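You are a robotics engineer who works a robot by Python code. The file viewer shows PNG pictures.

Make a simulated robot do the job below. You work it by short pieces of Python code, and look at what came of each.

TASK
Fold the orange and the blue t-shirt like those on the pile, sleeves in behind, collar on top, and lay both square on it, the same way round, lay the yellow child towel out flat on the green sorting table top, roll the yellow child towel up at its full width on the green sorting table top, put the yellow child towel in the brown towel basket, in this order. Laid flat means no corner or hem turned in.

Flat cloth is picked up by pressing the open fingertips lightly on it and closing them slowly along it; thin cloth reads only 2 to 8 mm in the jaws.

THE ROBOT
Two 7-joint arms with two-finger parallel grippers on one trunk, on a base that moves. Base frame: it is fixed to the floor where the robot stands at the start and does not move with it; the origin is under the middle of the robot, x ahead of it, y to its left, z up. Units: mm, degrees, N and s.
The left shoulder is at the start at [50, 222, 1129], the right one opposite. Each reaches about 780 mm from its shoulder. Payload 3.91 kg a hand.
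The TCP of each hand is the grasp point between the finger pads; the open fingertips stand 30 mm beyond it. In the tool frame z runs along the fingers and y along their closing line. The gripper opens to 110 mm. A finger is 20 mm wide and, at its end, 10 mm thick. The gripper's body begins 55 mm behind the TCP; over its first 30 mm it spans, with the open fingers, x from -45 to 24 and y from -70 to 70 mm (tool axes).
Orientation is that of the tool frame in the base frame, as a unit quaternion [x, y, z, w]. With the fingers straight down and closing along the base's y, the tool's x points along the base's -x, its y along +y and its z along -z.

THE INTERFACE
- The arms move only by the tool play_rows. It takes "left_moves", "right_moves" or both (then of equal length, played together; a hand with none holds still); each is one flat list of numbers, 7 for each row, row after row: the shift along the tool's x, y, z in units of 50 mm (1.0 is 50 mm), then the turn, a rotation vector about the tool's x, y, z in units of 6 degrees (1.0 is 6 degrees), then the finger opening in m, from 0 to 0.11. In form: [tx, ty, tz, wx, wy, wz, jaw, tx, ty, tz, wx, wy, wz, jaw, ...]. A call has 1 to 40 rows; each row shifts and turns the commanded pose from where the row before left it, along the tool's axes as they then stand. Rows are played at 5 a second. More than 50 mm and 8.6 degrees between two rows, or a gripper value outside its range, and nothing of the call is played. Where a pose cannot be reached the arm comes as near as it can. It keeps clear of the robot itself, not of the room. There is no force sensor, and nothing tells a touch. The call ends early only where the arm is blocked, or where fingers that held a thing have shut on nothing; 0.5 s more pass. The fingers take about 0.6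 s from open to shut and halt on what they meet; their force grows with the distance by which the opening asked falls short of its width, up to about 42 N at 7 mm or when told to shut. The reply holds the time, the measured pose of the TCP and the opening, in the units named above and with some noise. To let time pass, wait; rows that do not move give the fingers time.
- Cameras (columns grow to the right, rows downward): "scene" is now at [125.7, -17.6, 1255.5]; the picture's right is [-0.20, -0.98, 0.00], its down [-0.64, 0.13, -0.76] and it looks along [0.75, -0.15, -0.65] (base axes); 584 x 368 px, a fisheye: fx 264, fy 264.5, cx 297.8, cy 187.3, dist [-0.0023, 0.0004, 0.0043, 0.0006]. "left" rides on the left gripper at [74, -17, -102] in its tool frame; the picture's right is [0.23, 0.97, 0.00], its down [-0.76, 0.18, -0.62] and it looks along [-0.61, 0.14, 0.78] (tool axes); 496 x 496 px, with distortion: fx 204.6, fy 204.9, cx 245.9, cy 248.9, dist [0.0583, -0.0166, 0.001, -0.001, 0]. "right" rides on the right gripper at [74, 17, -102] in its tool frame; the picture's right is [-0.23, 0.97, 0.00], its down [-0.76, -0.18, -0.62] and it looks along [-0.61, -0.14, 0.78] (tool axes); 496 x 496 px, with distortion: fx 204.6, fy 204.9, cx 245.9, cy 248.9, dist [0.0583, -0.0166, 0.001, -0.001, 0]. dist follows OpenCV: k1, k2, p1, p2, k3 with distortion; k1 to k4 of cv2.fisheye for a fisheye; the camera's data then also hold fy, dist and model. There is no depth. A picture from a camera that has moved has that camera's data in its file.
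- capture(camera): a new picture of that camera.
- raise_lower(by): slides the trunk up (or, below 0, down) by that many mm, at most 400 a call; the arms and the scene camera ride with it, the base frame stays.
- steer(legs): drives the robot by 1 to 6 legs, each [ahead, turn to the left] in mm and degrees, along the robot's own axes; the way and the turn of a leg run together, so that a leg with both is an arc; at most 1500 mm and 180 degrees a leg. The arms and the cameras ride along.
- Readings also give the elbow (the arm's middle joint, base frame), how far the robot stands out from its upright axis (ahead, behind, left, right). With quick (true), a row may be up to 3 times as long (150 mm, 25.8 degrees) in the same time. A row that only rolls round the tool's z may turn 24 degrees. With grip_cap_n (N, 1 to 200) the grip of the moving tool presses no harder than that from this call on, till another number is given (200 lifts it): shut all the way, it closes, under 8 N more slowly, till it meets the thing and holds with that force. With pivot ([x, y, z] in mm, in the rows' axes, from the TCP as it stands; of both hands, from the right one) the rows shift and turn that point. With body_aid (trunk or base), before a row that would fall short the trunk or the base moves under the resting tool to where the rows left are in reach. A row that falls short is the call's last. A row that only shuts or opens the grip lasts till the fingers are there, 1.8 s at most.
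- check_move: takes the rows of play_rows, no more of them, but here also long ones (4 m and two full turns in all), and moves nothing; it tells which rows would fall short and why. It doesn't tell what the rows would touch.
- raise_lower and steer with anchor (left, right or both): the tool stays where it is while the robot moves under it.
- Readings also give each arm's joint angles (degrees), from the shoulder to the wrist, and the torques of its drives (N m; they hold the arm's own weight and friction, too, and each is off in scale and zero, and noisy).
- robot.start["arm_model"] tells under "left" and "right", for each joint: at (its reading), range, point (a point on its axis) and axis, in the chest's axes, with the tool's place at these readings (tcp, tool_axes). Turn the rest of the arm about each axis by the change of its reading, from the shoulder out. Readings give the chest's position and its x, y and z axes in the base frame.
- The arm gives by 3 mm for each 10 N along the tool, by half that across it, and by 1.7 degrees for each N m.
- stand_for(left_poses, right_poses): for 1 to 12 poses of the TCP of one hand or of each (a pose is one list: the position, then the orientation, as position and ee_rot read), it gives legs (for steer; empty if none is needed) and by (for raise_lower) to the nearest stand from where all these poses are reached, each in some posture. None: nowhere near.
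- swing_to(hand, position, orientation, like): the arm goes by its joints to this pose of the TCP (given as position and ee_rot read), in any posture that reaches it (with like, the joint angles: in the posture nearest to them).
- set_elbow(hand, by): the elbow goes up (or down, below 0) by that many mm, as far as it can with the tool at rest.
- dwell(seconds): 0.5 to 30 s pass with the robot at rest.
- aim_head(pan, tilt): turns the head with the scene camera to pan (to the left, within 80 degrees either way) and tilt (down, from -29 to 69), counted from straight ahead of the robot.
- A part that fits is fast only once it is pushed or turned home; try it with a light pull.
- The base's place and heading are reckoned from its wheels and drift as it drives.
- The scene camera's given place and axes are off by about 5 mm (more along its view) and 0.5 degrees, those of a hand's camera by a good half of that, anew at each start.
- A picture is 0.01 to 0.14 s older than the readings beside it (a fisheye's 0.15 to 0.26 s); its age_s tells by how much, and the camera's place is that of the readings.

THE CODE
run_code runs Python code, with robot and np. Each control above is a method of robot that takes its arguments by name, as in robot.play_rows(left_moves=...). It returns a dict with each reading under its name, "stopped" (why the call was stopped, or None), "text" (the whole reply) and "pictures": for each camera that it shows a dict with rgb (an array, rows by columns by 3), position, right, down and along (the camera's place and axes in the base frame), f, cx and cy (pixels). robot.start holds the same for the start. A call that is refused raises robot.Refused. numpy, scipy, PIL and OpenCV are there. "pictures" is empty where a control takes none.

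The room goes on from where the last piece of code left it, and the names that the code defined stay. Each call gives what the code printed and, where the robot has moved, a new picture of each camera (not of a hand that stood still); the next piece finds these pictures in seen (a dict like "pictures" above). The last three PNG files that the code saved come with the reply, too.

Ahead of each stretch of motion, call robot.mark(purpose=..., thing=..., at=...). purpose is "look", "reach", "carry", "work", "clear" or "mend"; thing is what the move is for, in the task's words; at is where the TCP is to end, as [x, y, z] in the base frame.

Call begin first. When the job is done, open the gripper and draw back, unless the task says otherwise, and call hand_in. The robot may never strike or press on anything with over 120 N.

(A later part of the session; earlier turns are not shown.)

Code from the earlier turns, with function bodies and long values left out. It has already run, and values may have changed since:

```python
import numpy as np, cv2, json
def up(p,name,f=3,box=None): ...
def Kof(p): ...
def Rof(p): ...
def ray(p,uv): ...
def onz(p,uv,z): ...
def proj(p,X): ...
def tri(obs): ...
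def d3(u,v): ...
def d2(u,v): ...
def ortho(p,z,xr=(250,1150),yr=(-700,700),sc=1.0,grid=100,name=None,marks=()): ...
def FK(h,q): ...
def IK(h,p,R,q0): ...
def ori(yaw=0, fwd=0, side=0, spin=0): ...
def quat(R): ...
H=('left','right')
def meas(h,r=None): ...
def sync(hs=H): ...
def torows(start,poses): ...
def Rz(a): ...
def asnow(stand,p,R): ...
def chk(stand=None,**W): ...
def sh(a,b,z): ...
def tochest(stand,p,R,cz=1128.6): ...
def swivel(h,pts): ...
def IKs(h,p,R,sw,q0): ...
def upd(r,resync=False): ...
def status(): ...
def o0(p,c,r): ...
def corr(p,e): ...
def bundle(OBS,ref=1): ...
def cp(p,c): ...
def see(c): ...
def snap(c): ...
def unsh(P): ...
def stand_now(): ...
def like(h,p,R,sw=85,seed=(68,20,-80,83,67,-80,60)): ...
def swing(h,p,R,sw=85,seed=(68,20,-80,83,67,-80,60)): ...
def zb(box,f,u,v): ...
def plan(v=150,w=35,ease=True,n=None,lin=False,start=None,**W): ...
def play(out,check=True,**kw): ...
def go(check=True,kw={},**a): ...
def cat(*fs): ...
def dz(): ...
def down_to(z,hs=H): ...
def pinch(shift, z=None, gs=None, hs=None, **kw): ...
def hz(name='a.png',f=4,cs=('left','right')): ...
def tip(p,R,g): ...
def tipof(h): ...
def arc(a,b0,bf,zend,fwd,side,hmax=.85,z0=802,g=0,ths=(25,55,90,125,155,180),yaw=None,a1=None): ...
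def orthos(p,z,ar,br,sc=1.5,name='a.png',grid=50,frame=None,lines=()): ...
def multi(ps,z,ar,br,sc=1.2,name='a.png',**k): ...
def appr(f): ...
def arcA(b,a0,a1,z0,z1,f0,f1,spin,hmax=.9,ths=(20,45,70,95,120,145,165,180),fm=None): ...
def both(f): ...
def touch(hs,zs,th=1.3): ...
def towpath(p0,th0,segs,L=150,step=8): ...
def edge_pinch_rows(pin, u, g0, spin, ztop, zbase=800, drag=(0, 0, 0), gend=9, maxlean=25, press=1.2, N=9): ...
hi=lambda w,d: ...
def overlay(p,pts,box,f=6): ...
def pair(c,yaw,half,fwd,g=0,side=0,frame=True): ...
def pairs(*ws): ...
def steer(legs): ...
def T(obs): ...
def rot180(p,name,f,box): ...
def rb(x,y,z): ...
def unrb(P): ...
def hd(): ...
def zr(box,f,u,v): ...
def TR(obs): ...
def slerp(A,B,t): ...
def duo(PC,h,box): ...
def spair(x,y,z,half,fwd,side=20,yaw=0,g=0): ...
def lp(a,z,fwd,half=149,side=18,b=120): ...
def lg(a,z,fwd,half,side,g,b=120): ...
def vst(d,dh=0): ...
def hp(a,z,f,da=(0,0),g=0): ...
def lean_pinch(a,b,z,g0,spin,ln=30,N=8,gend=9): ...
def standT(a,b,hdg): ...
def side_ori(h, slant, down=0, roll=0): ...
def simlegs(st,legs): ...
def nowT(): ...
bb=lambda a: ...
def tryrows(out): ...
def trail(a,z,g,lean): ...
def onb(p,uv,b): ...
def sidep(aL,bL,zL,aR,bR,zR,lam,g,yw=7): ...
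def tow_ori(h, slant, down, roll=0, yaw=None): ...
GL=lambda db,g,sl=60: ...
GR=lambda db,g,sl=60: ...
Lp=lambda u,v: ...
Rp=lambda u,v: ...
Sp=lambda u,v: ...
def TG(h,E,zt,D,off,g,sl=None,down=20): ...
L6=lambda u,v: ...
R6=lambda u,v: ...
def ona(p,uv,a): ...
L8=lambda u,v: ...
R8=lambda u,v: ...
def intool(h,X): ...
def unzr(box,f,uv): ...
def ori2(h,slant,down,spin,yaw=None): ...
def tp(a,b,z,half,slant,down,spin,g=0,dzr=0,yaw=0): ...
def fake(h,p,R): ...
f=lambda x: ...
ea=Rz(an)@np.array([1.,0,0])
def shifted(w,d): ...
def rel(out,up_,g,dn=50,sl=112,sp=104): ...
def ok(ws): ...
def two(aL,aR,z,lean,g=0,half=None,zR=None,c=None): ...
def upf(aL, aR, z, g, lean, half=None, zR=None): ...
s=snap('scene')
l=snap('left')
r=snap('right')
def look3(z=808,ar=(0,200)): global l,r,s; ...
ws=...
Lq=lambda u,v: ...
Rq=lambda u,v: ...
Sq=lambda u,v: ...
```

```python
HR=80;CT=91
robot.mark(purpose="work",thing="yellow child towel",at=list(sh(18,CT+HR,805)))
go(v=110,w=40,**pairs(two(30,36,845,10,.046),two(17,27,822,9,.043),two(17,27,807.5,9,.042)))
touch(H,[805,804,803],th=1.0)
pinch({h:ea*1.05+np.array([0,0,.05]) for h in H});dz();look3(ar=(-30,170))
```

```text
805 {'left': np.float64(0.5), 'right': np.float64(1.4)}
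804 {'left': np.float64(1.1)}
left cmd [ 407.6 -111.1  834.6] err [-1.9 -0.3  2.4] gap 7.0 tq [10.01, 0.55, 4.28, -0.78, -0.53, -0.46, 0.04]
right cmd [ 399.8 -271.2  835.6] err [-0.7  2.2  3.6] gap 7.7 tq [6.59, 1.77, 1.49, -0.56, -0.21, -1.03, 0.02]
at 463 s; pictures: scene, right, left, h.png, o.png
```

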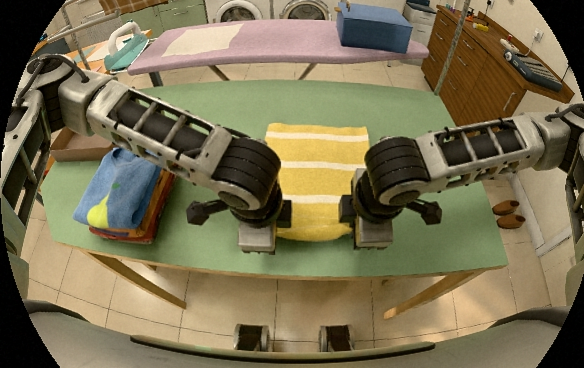

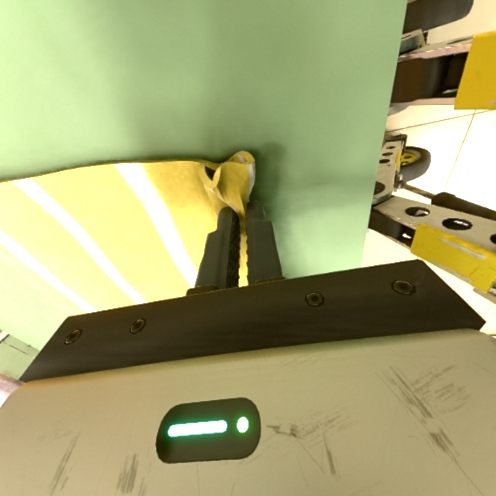

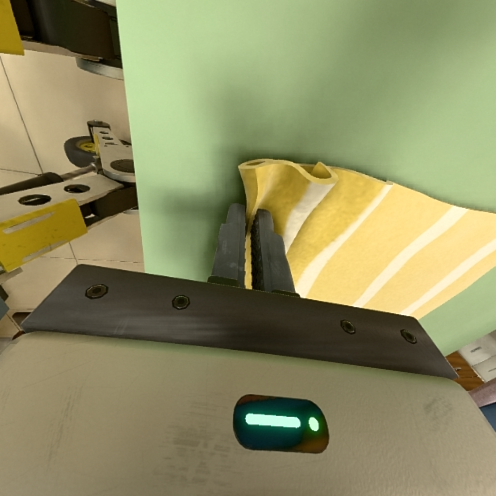

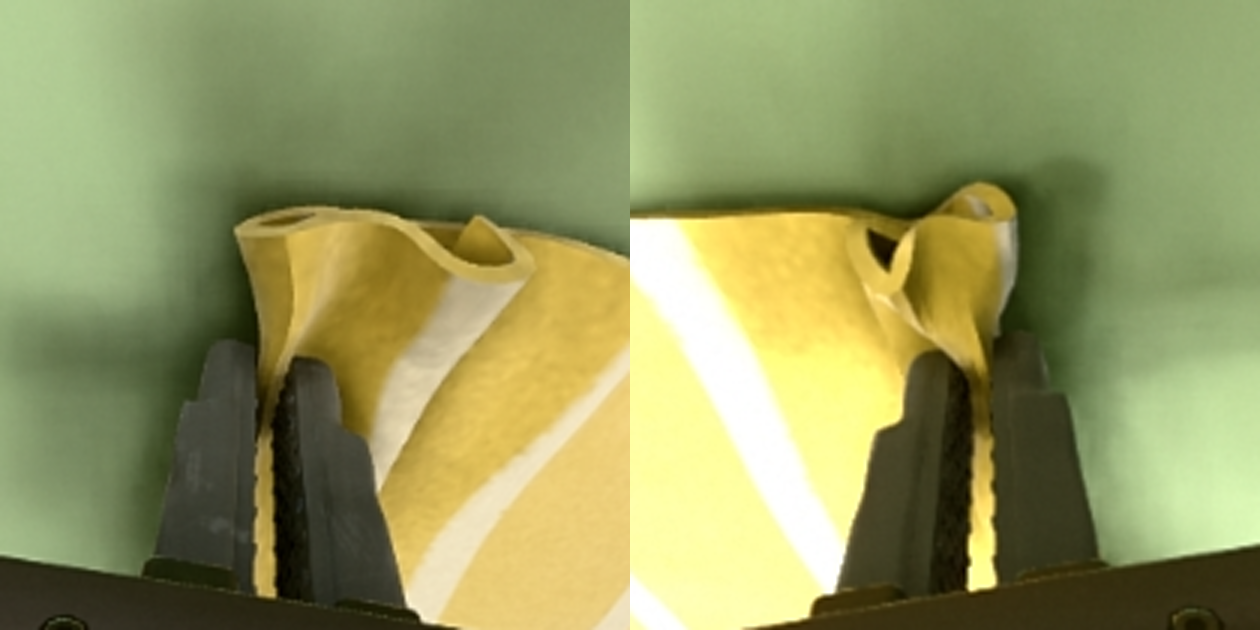

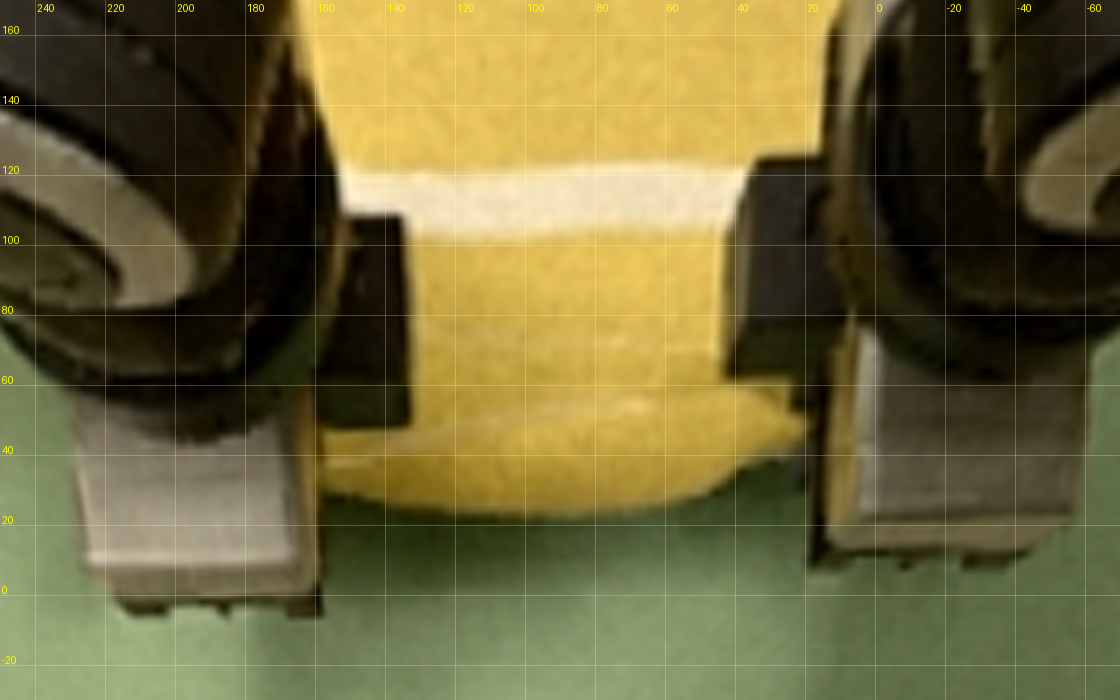

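```python
HR=79.5
ws=[two(28,38,813,8),two(9,20,815,3),two(16,24,836,-14,zR=832),two(45,48,848,-32,zR=843),two(74,71,840,-46,zR=837),two(94,87,823,-51)]
go(v=65,w=38,**pairs(*ws));dz();look3(ar=(-30,170))
```

```text
left cmd [ 492.1 -121.   841.9] err [ 0.3 -0.7  0.2] gap 4.3 tq [14.16, -0.67, 4.49, -0.32, 0.27, -0.86, -0.03]
right cmd [ 467.5 -278.2  841.9] err [-0.1 -0.3 -0.7] gap 7.2 tq [13.59, 0.64, 5.13, 0.46, 0.52, -0.48, 0.06]
at 466 s; pictures: scene, right, left, h.png, o.png
```

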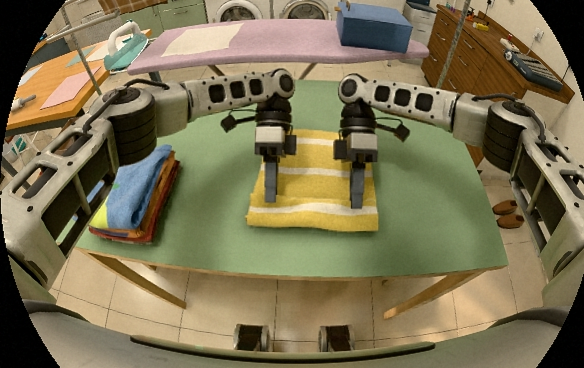

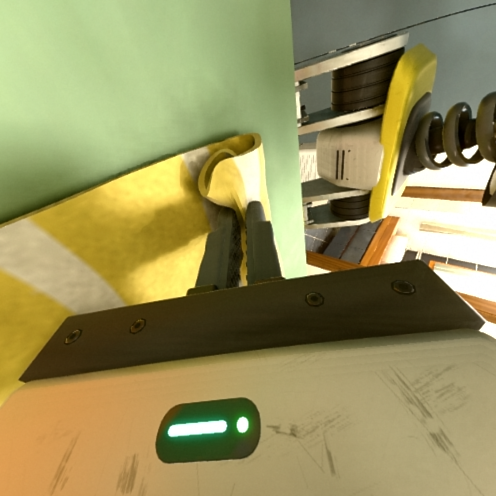

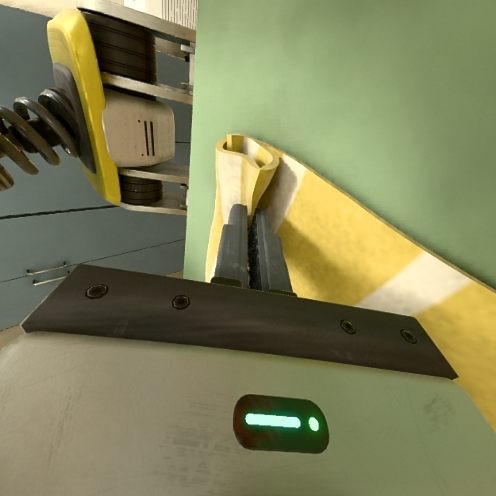

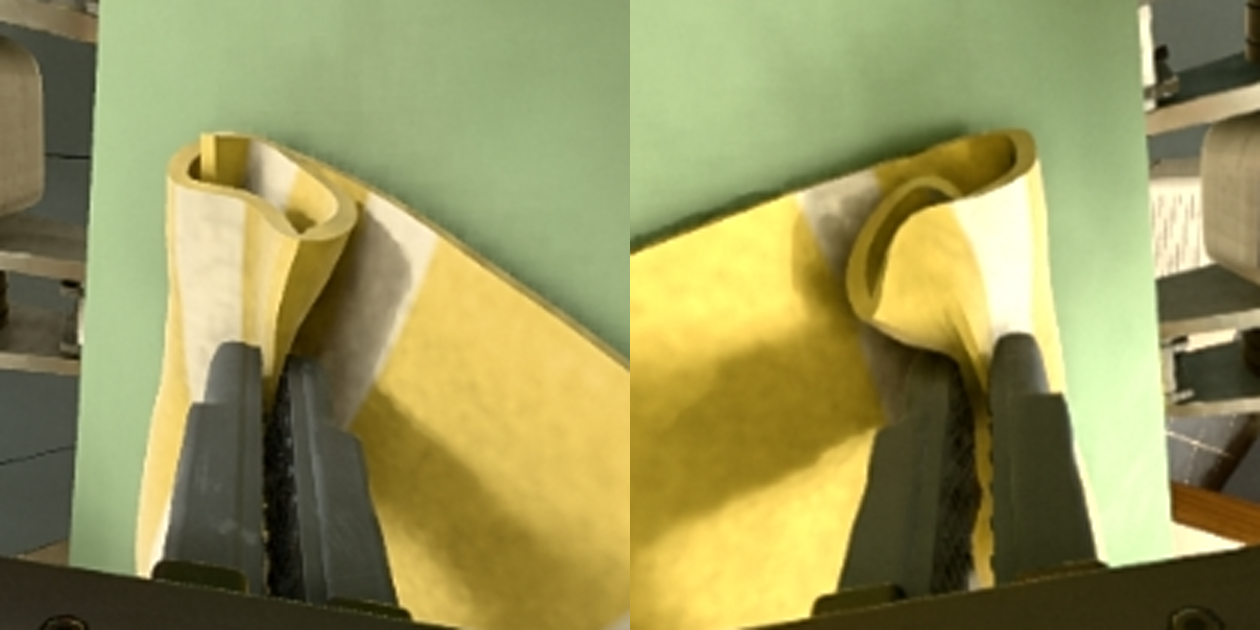

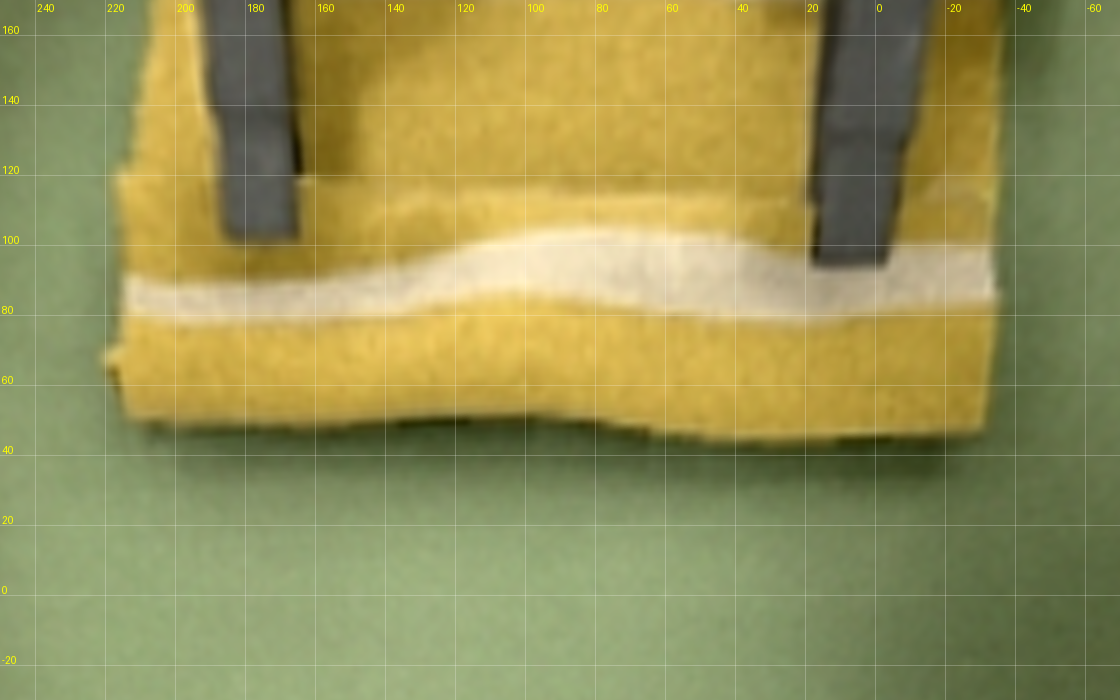

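```python
ws=[upf(92,85,826,18,-33),upf(94,88,821,27,-14),upf(101,97,816,32,-4),upf(99,95,832,42,0),upf(50,50,852,66,14)]
go(v=55,w=38,**pairs(*ws));dz();look3(ar=(-30,170))
multi([l,r],815,(0,200),(-60,240),2.5,'o2.png',grid=20)
```

```text
left cmd [ 449.8 -116.3  889.1] err [ 0.3 -0.2 -0.2] gap 66.7 tq [11.46, 1.03, 6.62, -0.14, -0.14, -0.15, -0.05]
right cmd [ 432.2 -274.3  889.1] err [ 0.3 -1.  -1.1] gap 66.7 tq [9.2, -0.83, 5.66, 0.03, -0.16, -0.02, -0.06]
at 470 s; pictures: scene, right, left, h.png, o.png, o2.png
```

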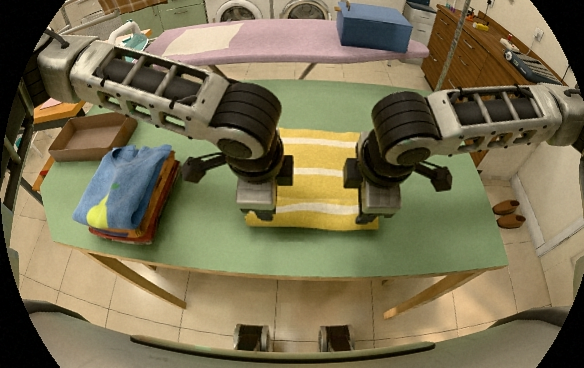

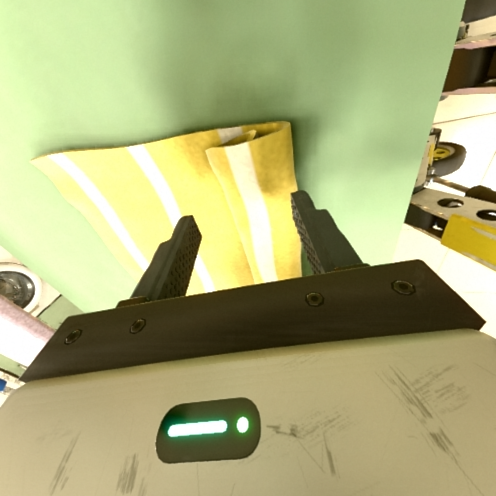

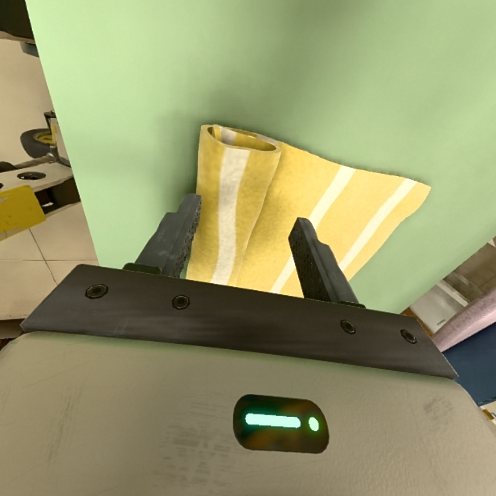

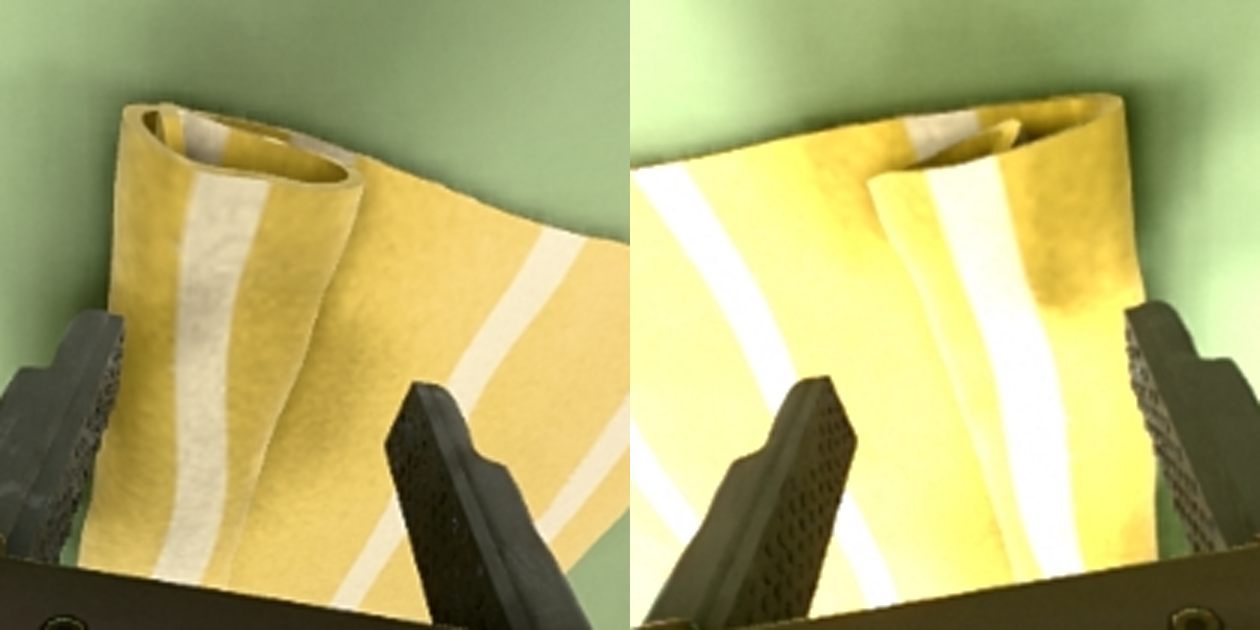

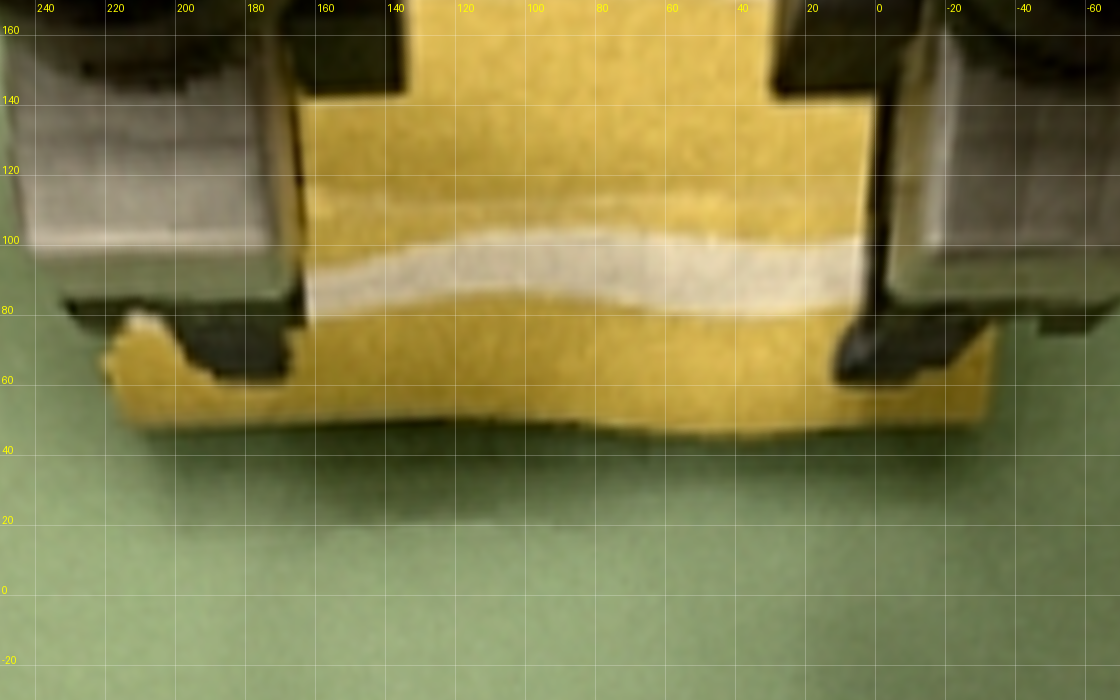

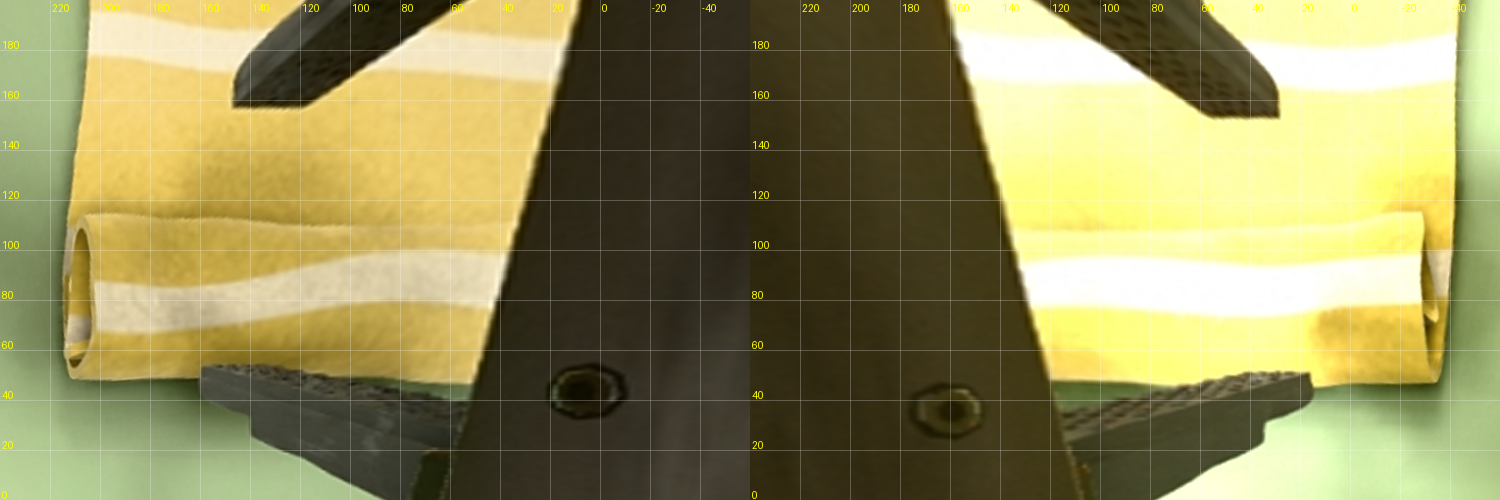

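```python
HR=66;CT=90
robot.mark(purpose="work",thing="yellow child towel",at=list(sh(160,CT+HR,817)))
o=cat(dict(v=90,w=40,**pairs(two(62,62,842,6,.02),two(59,59,818,0,.002))),dict(v=45,**pairs(two(98,98,817.5,0,.002))))
play(o);dz();look3(ar=(10,210))
```

```text
left cmd [ 471.3 -133.2  847.5] err [-0.4  0.   0. ] gap 0.0 tq [12.06, -0.12, 6.83, -0.58, -0.1, -0.09, 0.01]
right cmd [ 456.7 -264.4  847.5] err [-0.8 -0.8 -1. ] gap 0.0 tq [10.89, 0.47, 5.65, 0.08, -0.1, -0.14, 0.01]
at 472 s; pictures: scene, right, left, h.png, o.png
```

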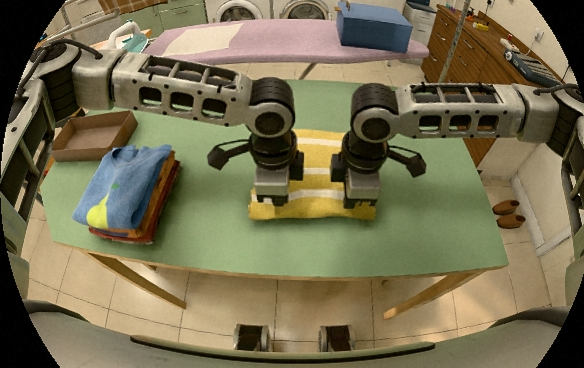

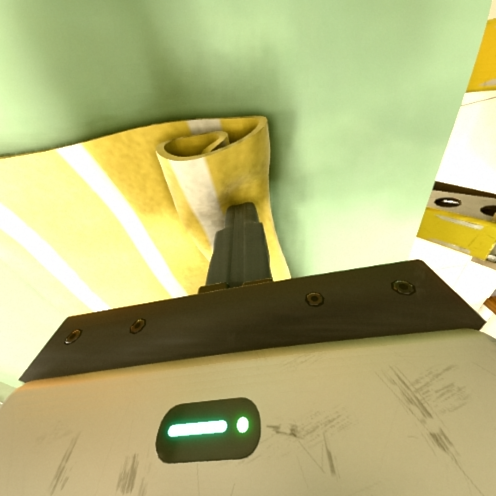

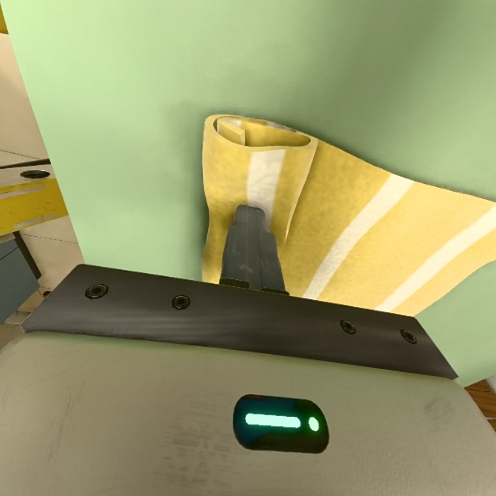

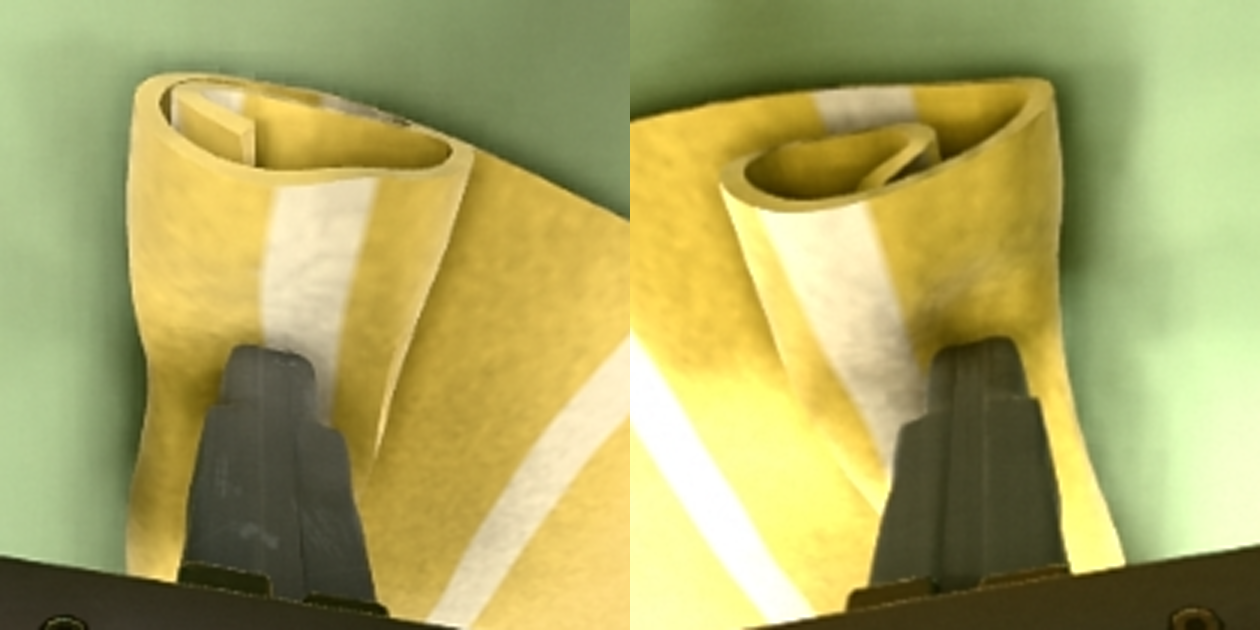

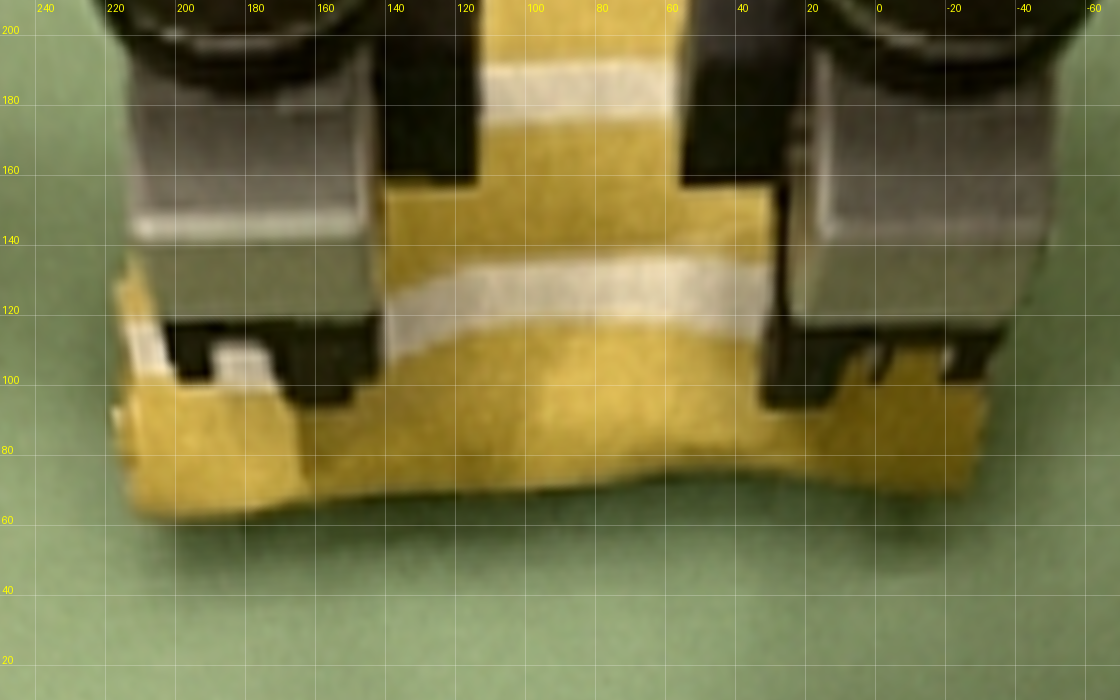

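```python
status()
look3(z=808,ar=(0,340))
```

```text
left [470.9, -133.2, 847.5] cmd [ 471.3 -133.2  847.5] gap 0.0 q [94.8, 17.1, -112.8, 103.7, 89.6, -68.1, -6.4] elb [451.0, 134.0, 1145.0] tq [12.06, -0.12, 6.83, -0.58, -0.1, -0.09, 0.01]
right [455.9, -265.2, 846.5] cmd [ 456.7 -264.4  847.5] gap 0.0 q [89.4, 34.2, -107.6, 113.1, 82.2, -73.8, -7.8] elb [370.0, -528.0, 1120.0] tq [10.89, 0.47, 5.65, 0.08, -0.1, -0.14, 0.01]
t 472.5 base [89.6, -133.8, -4.1] chest [90.7, -132.8, 1128.3] head [0.0, 53.9]
at 472 s; pictures: h.png, o.png
```

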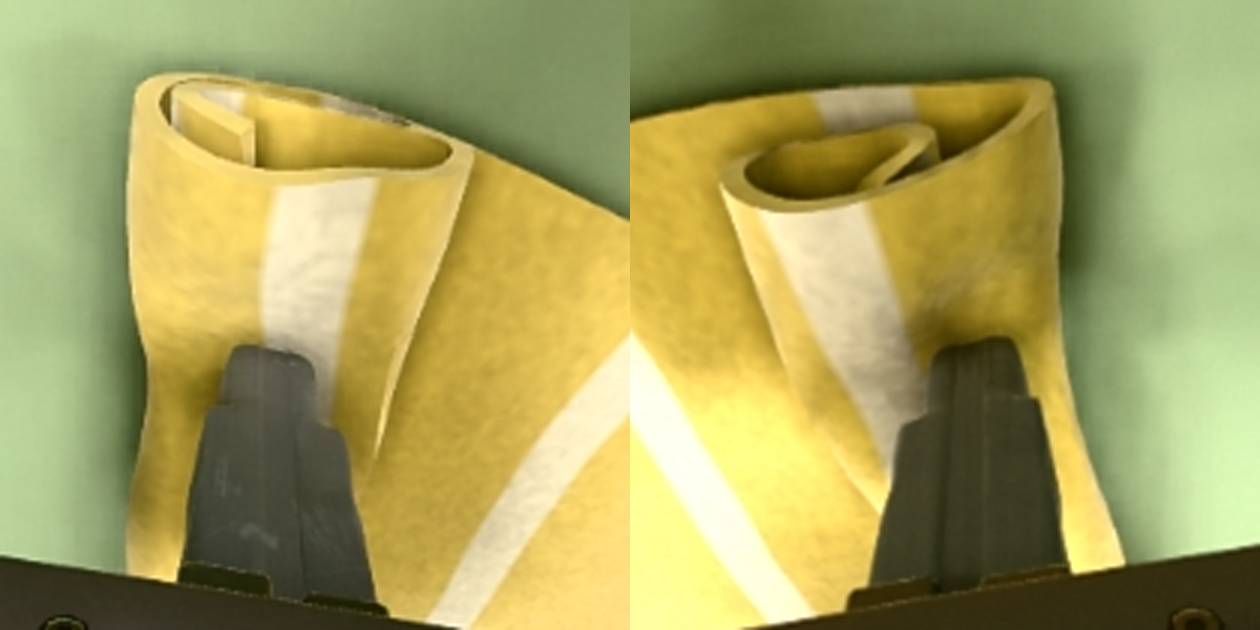

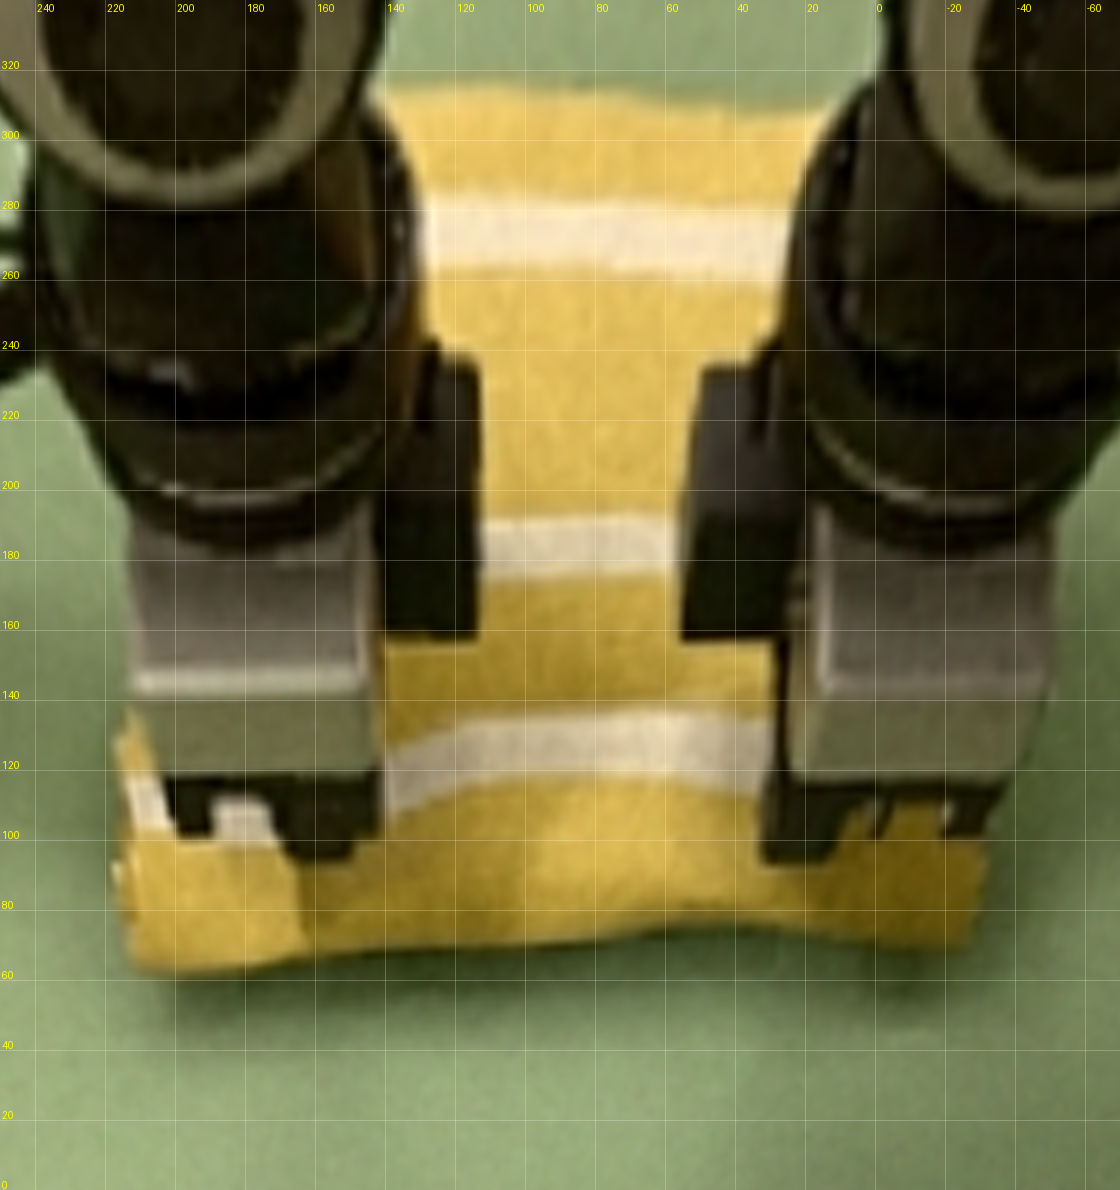

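```python
robot.mark(purpose='work',thing='yellow child towel (roll up)',at=list(sh(135,CT+HR,846)))
go(v=45,**pairs(two(134,134,816.5,0,.002)))
status();look3(z=812,ar=(0,340))
```

```text
left [507.1, -137.5, 846.5] cmd [ 507.  -137.2  846.5] gap 0.0 q [93.4, 15.8, -111.5, 95.0, 91.6, -69.2, -13.8] elb [452.0, 127.0, 1138.0] tq [12.67, -0.24, 7.19, -0.59, -0.04, -0.09, -0.01]
right [491.8, -268.8, 846.6] cmd [ 492.4 -268.4  846.5] gap 0.0 q [88.9, 32.4, -106.2, 104.8, 84.6, -74.1, -14.5] elb [375.0, -520.0, 1118.0] tq [11.34, -0.2, 5.82, -0.29, -0.27, 0.0, 0.06]
t 474.0 base [89.6, -133.8, -4.1] chest [90.6, -132.8, 1128.3] head [0.0, 53.9]
at 474 s; pictures: scene, right, left, h.png, o.png
```

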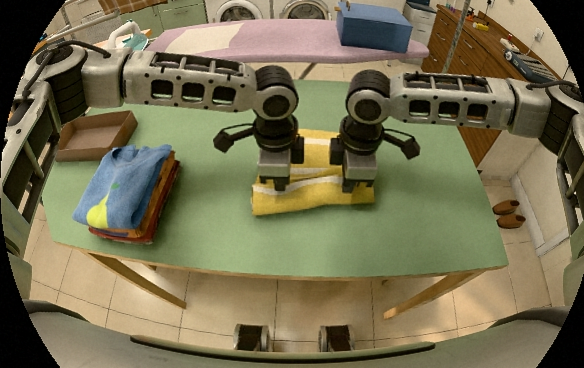

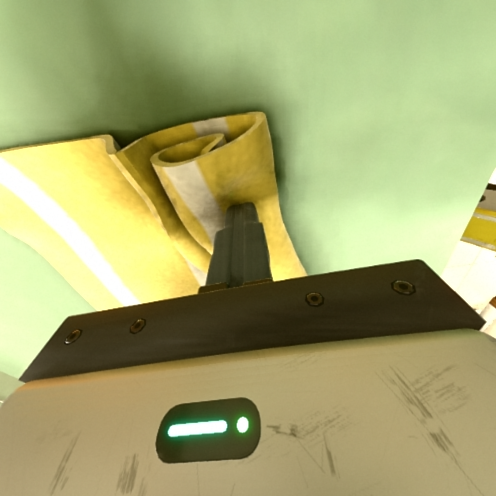

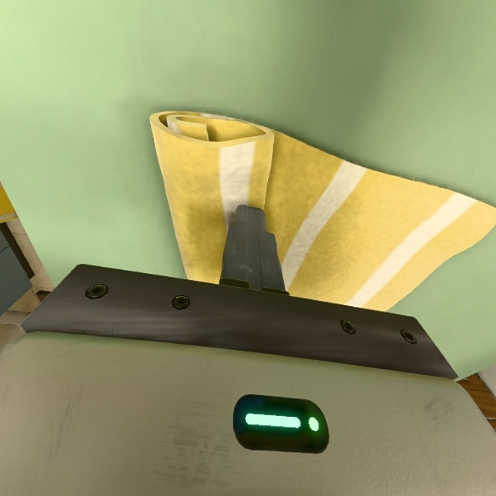

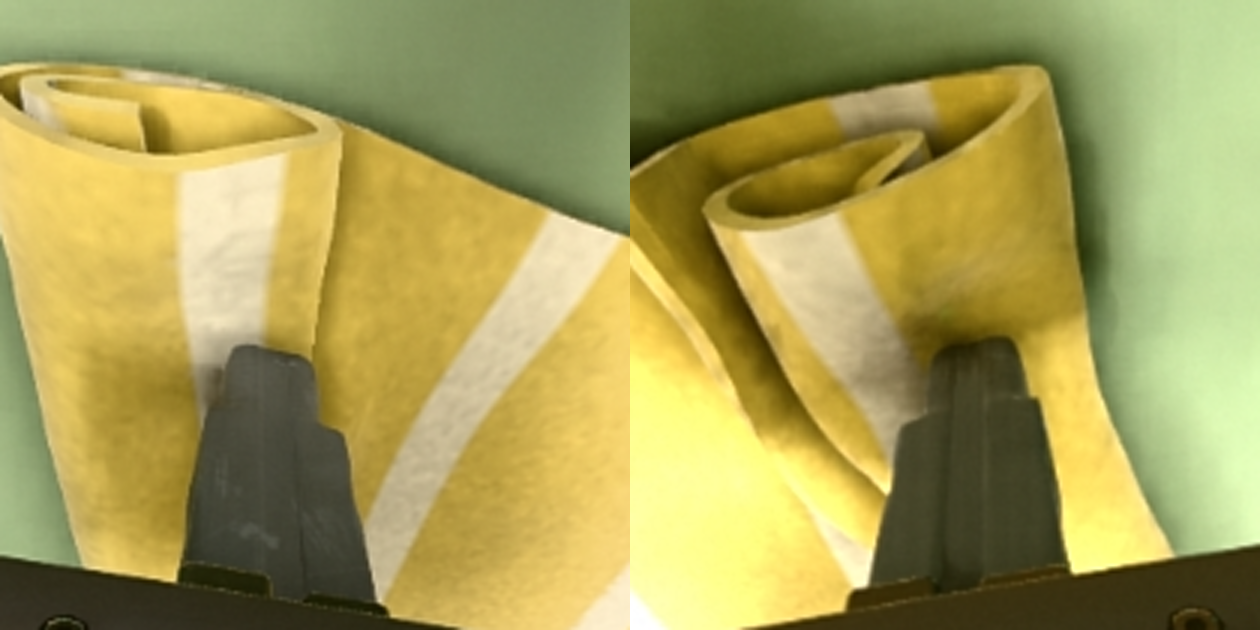

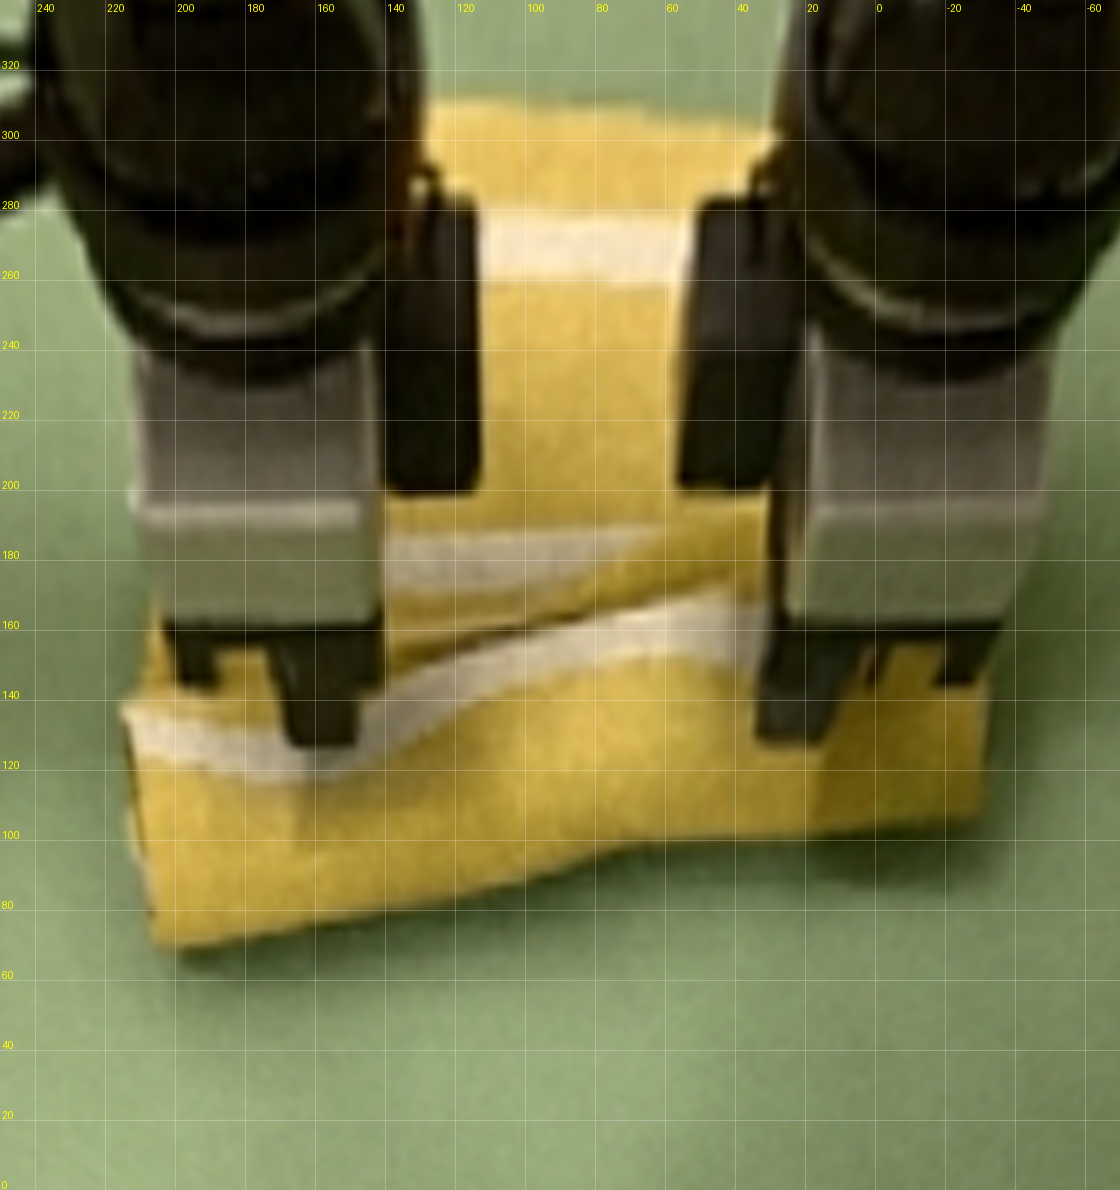

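```python
robot.mark(purpose='mend',thing='yellow child towel (pull the pleat out)',at=list(sh(100,CT-HR,846)))
go(v=45,right=[two(134,100,816.5,0,.002)[1]])
status();look3(z=812,ar=(0,340))
```

```text
left [507.2, -137.4, 846.5] cmd [ 507.  -137.2  846.5] gap 0.0 q [93.4, 15.9, -111.5, 95.0, 91.6, -69.2, -13.8] elb [452.0, 127.0, 1138.0] tq [12.97, 0.46, 6.98, -0.4, -0.06, -0.08, 0.03]
right [458.5, -265.9, 845.4] cmd [ 458.7 -264.6  846.5] gap 0.0 q [88.6, 34.3, -106.8, 112.6, 81.8, -74.3, -8.3] elb [369.0, -528.0, 1116.0] tq [10.51, 0.28, 5.66, 0.34, -0.04, 0.03, 0.03]
t 475.3 base [89.6, -133.8, -4.1] chest [90.8, -132.9, 1128.3] head [0.0, 53.9]
at 475 s; pictures: scene, right, h.png, o.png
```

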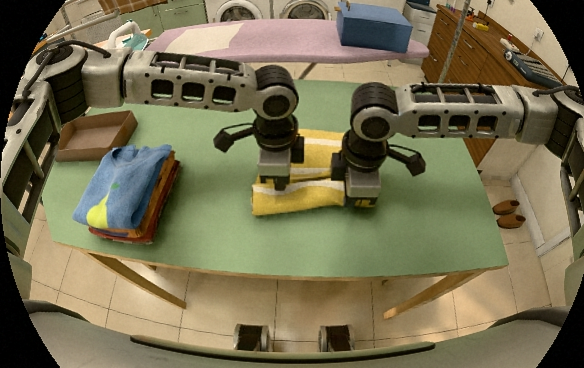

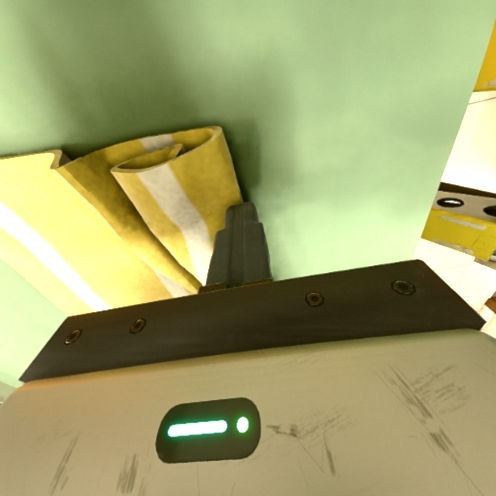

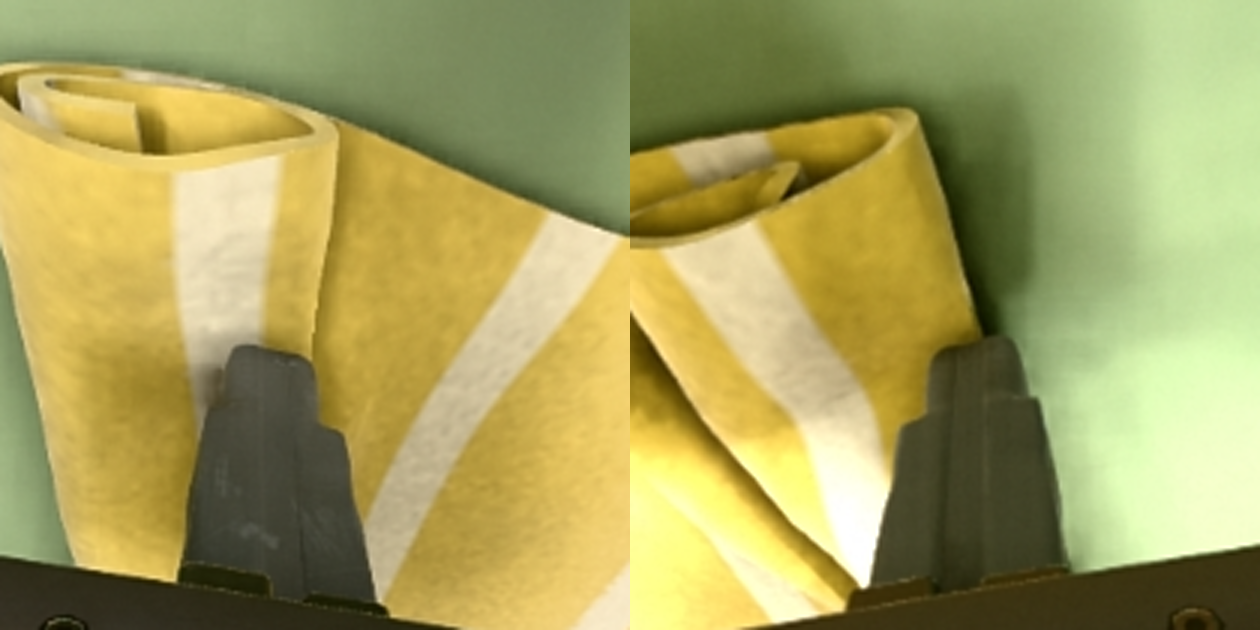

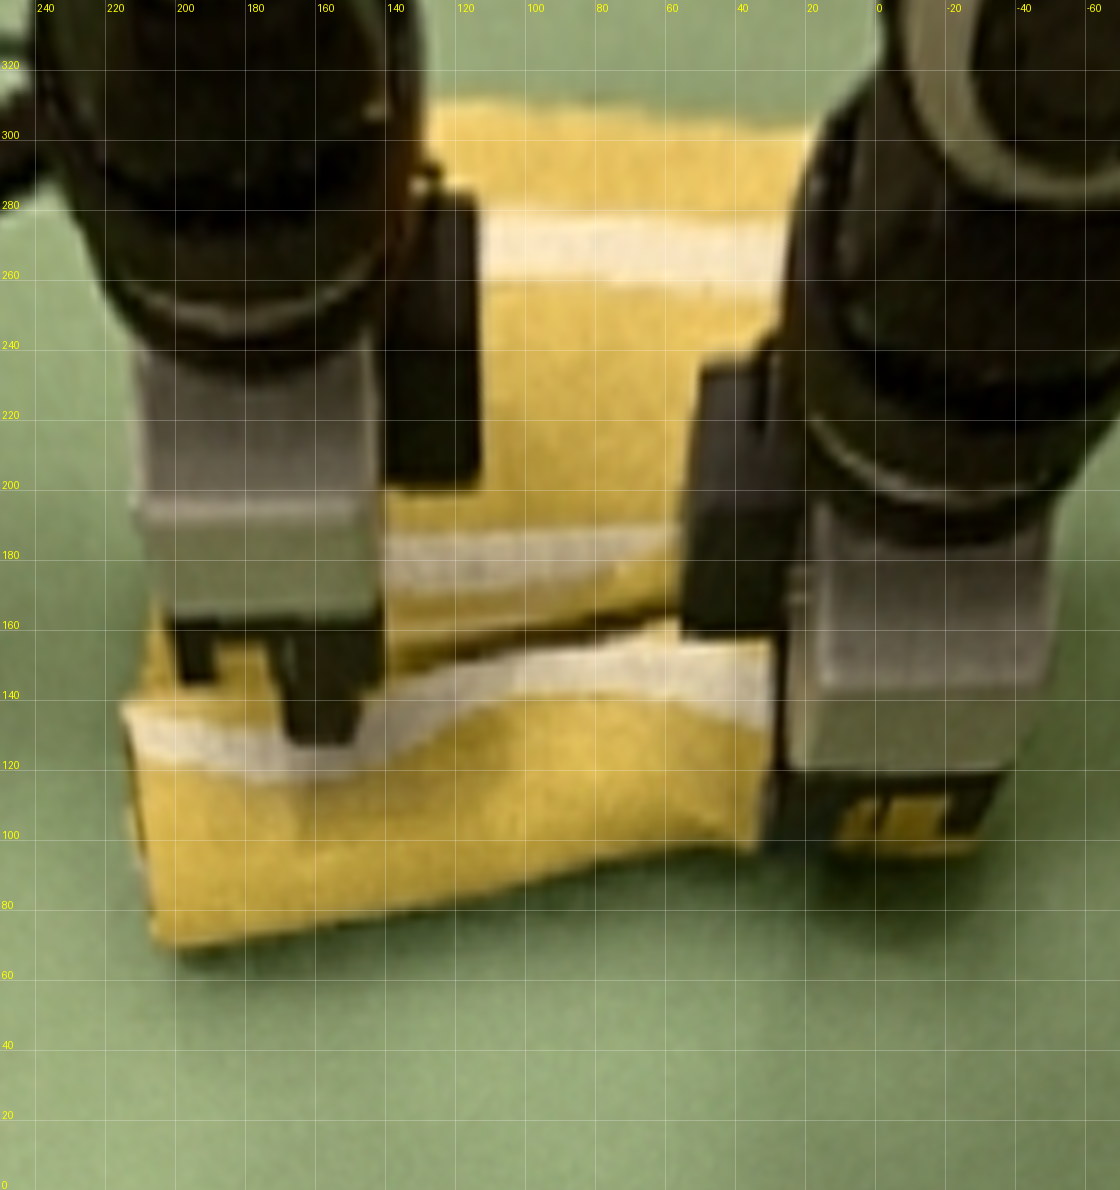

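```python
robot.mark(purpose='reach',thing='yellow child towel (roll)',at=list(sh(112,CT+HR,880)))
go(v=70,**pairs(two(134,100,842,0,.002),two(114,126,850,0,.09)))
status();look3(z=812,ar=(0,340))
```

```text
left [487.8, -135.3, 880.2] cmd [ 487.2 -135.   880. ] gap 90.0 q [96.8, 17.9, -109.1, 101.5, 93.0, -72.0, -9.9] elb [449.0, 137.0, 1158.0] tq [12.6, -0.28, 7.24, -0.91, 0.03, -0.12, -0.06]
right [484.4, -268.1, 879.5] cmd [ 484.5 -267.5  880. ] gap 89.5 q [92.2, 33.7, -104.3, 108.3, 87.5, -77.0, -13.2] elb [371.0, -526.0, 1135.0] tq [10.88, -0.41, 5.79, 0.01, -0.05, -0.03, 0.05]
t 476.9 base [89.6, -133.8, -4.1] chest [90.8, -132.8, 1129.9] head [0.0, 53.9]
at 477 s; pictures: scene, right, left, h.png, o.png
```

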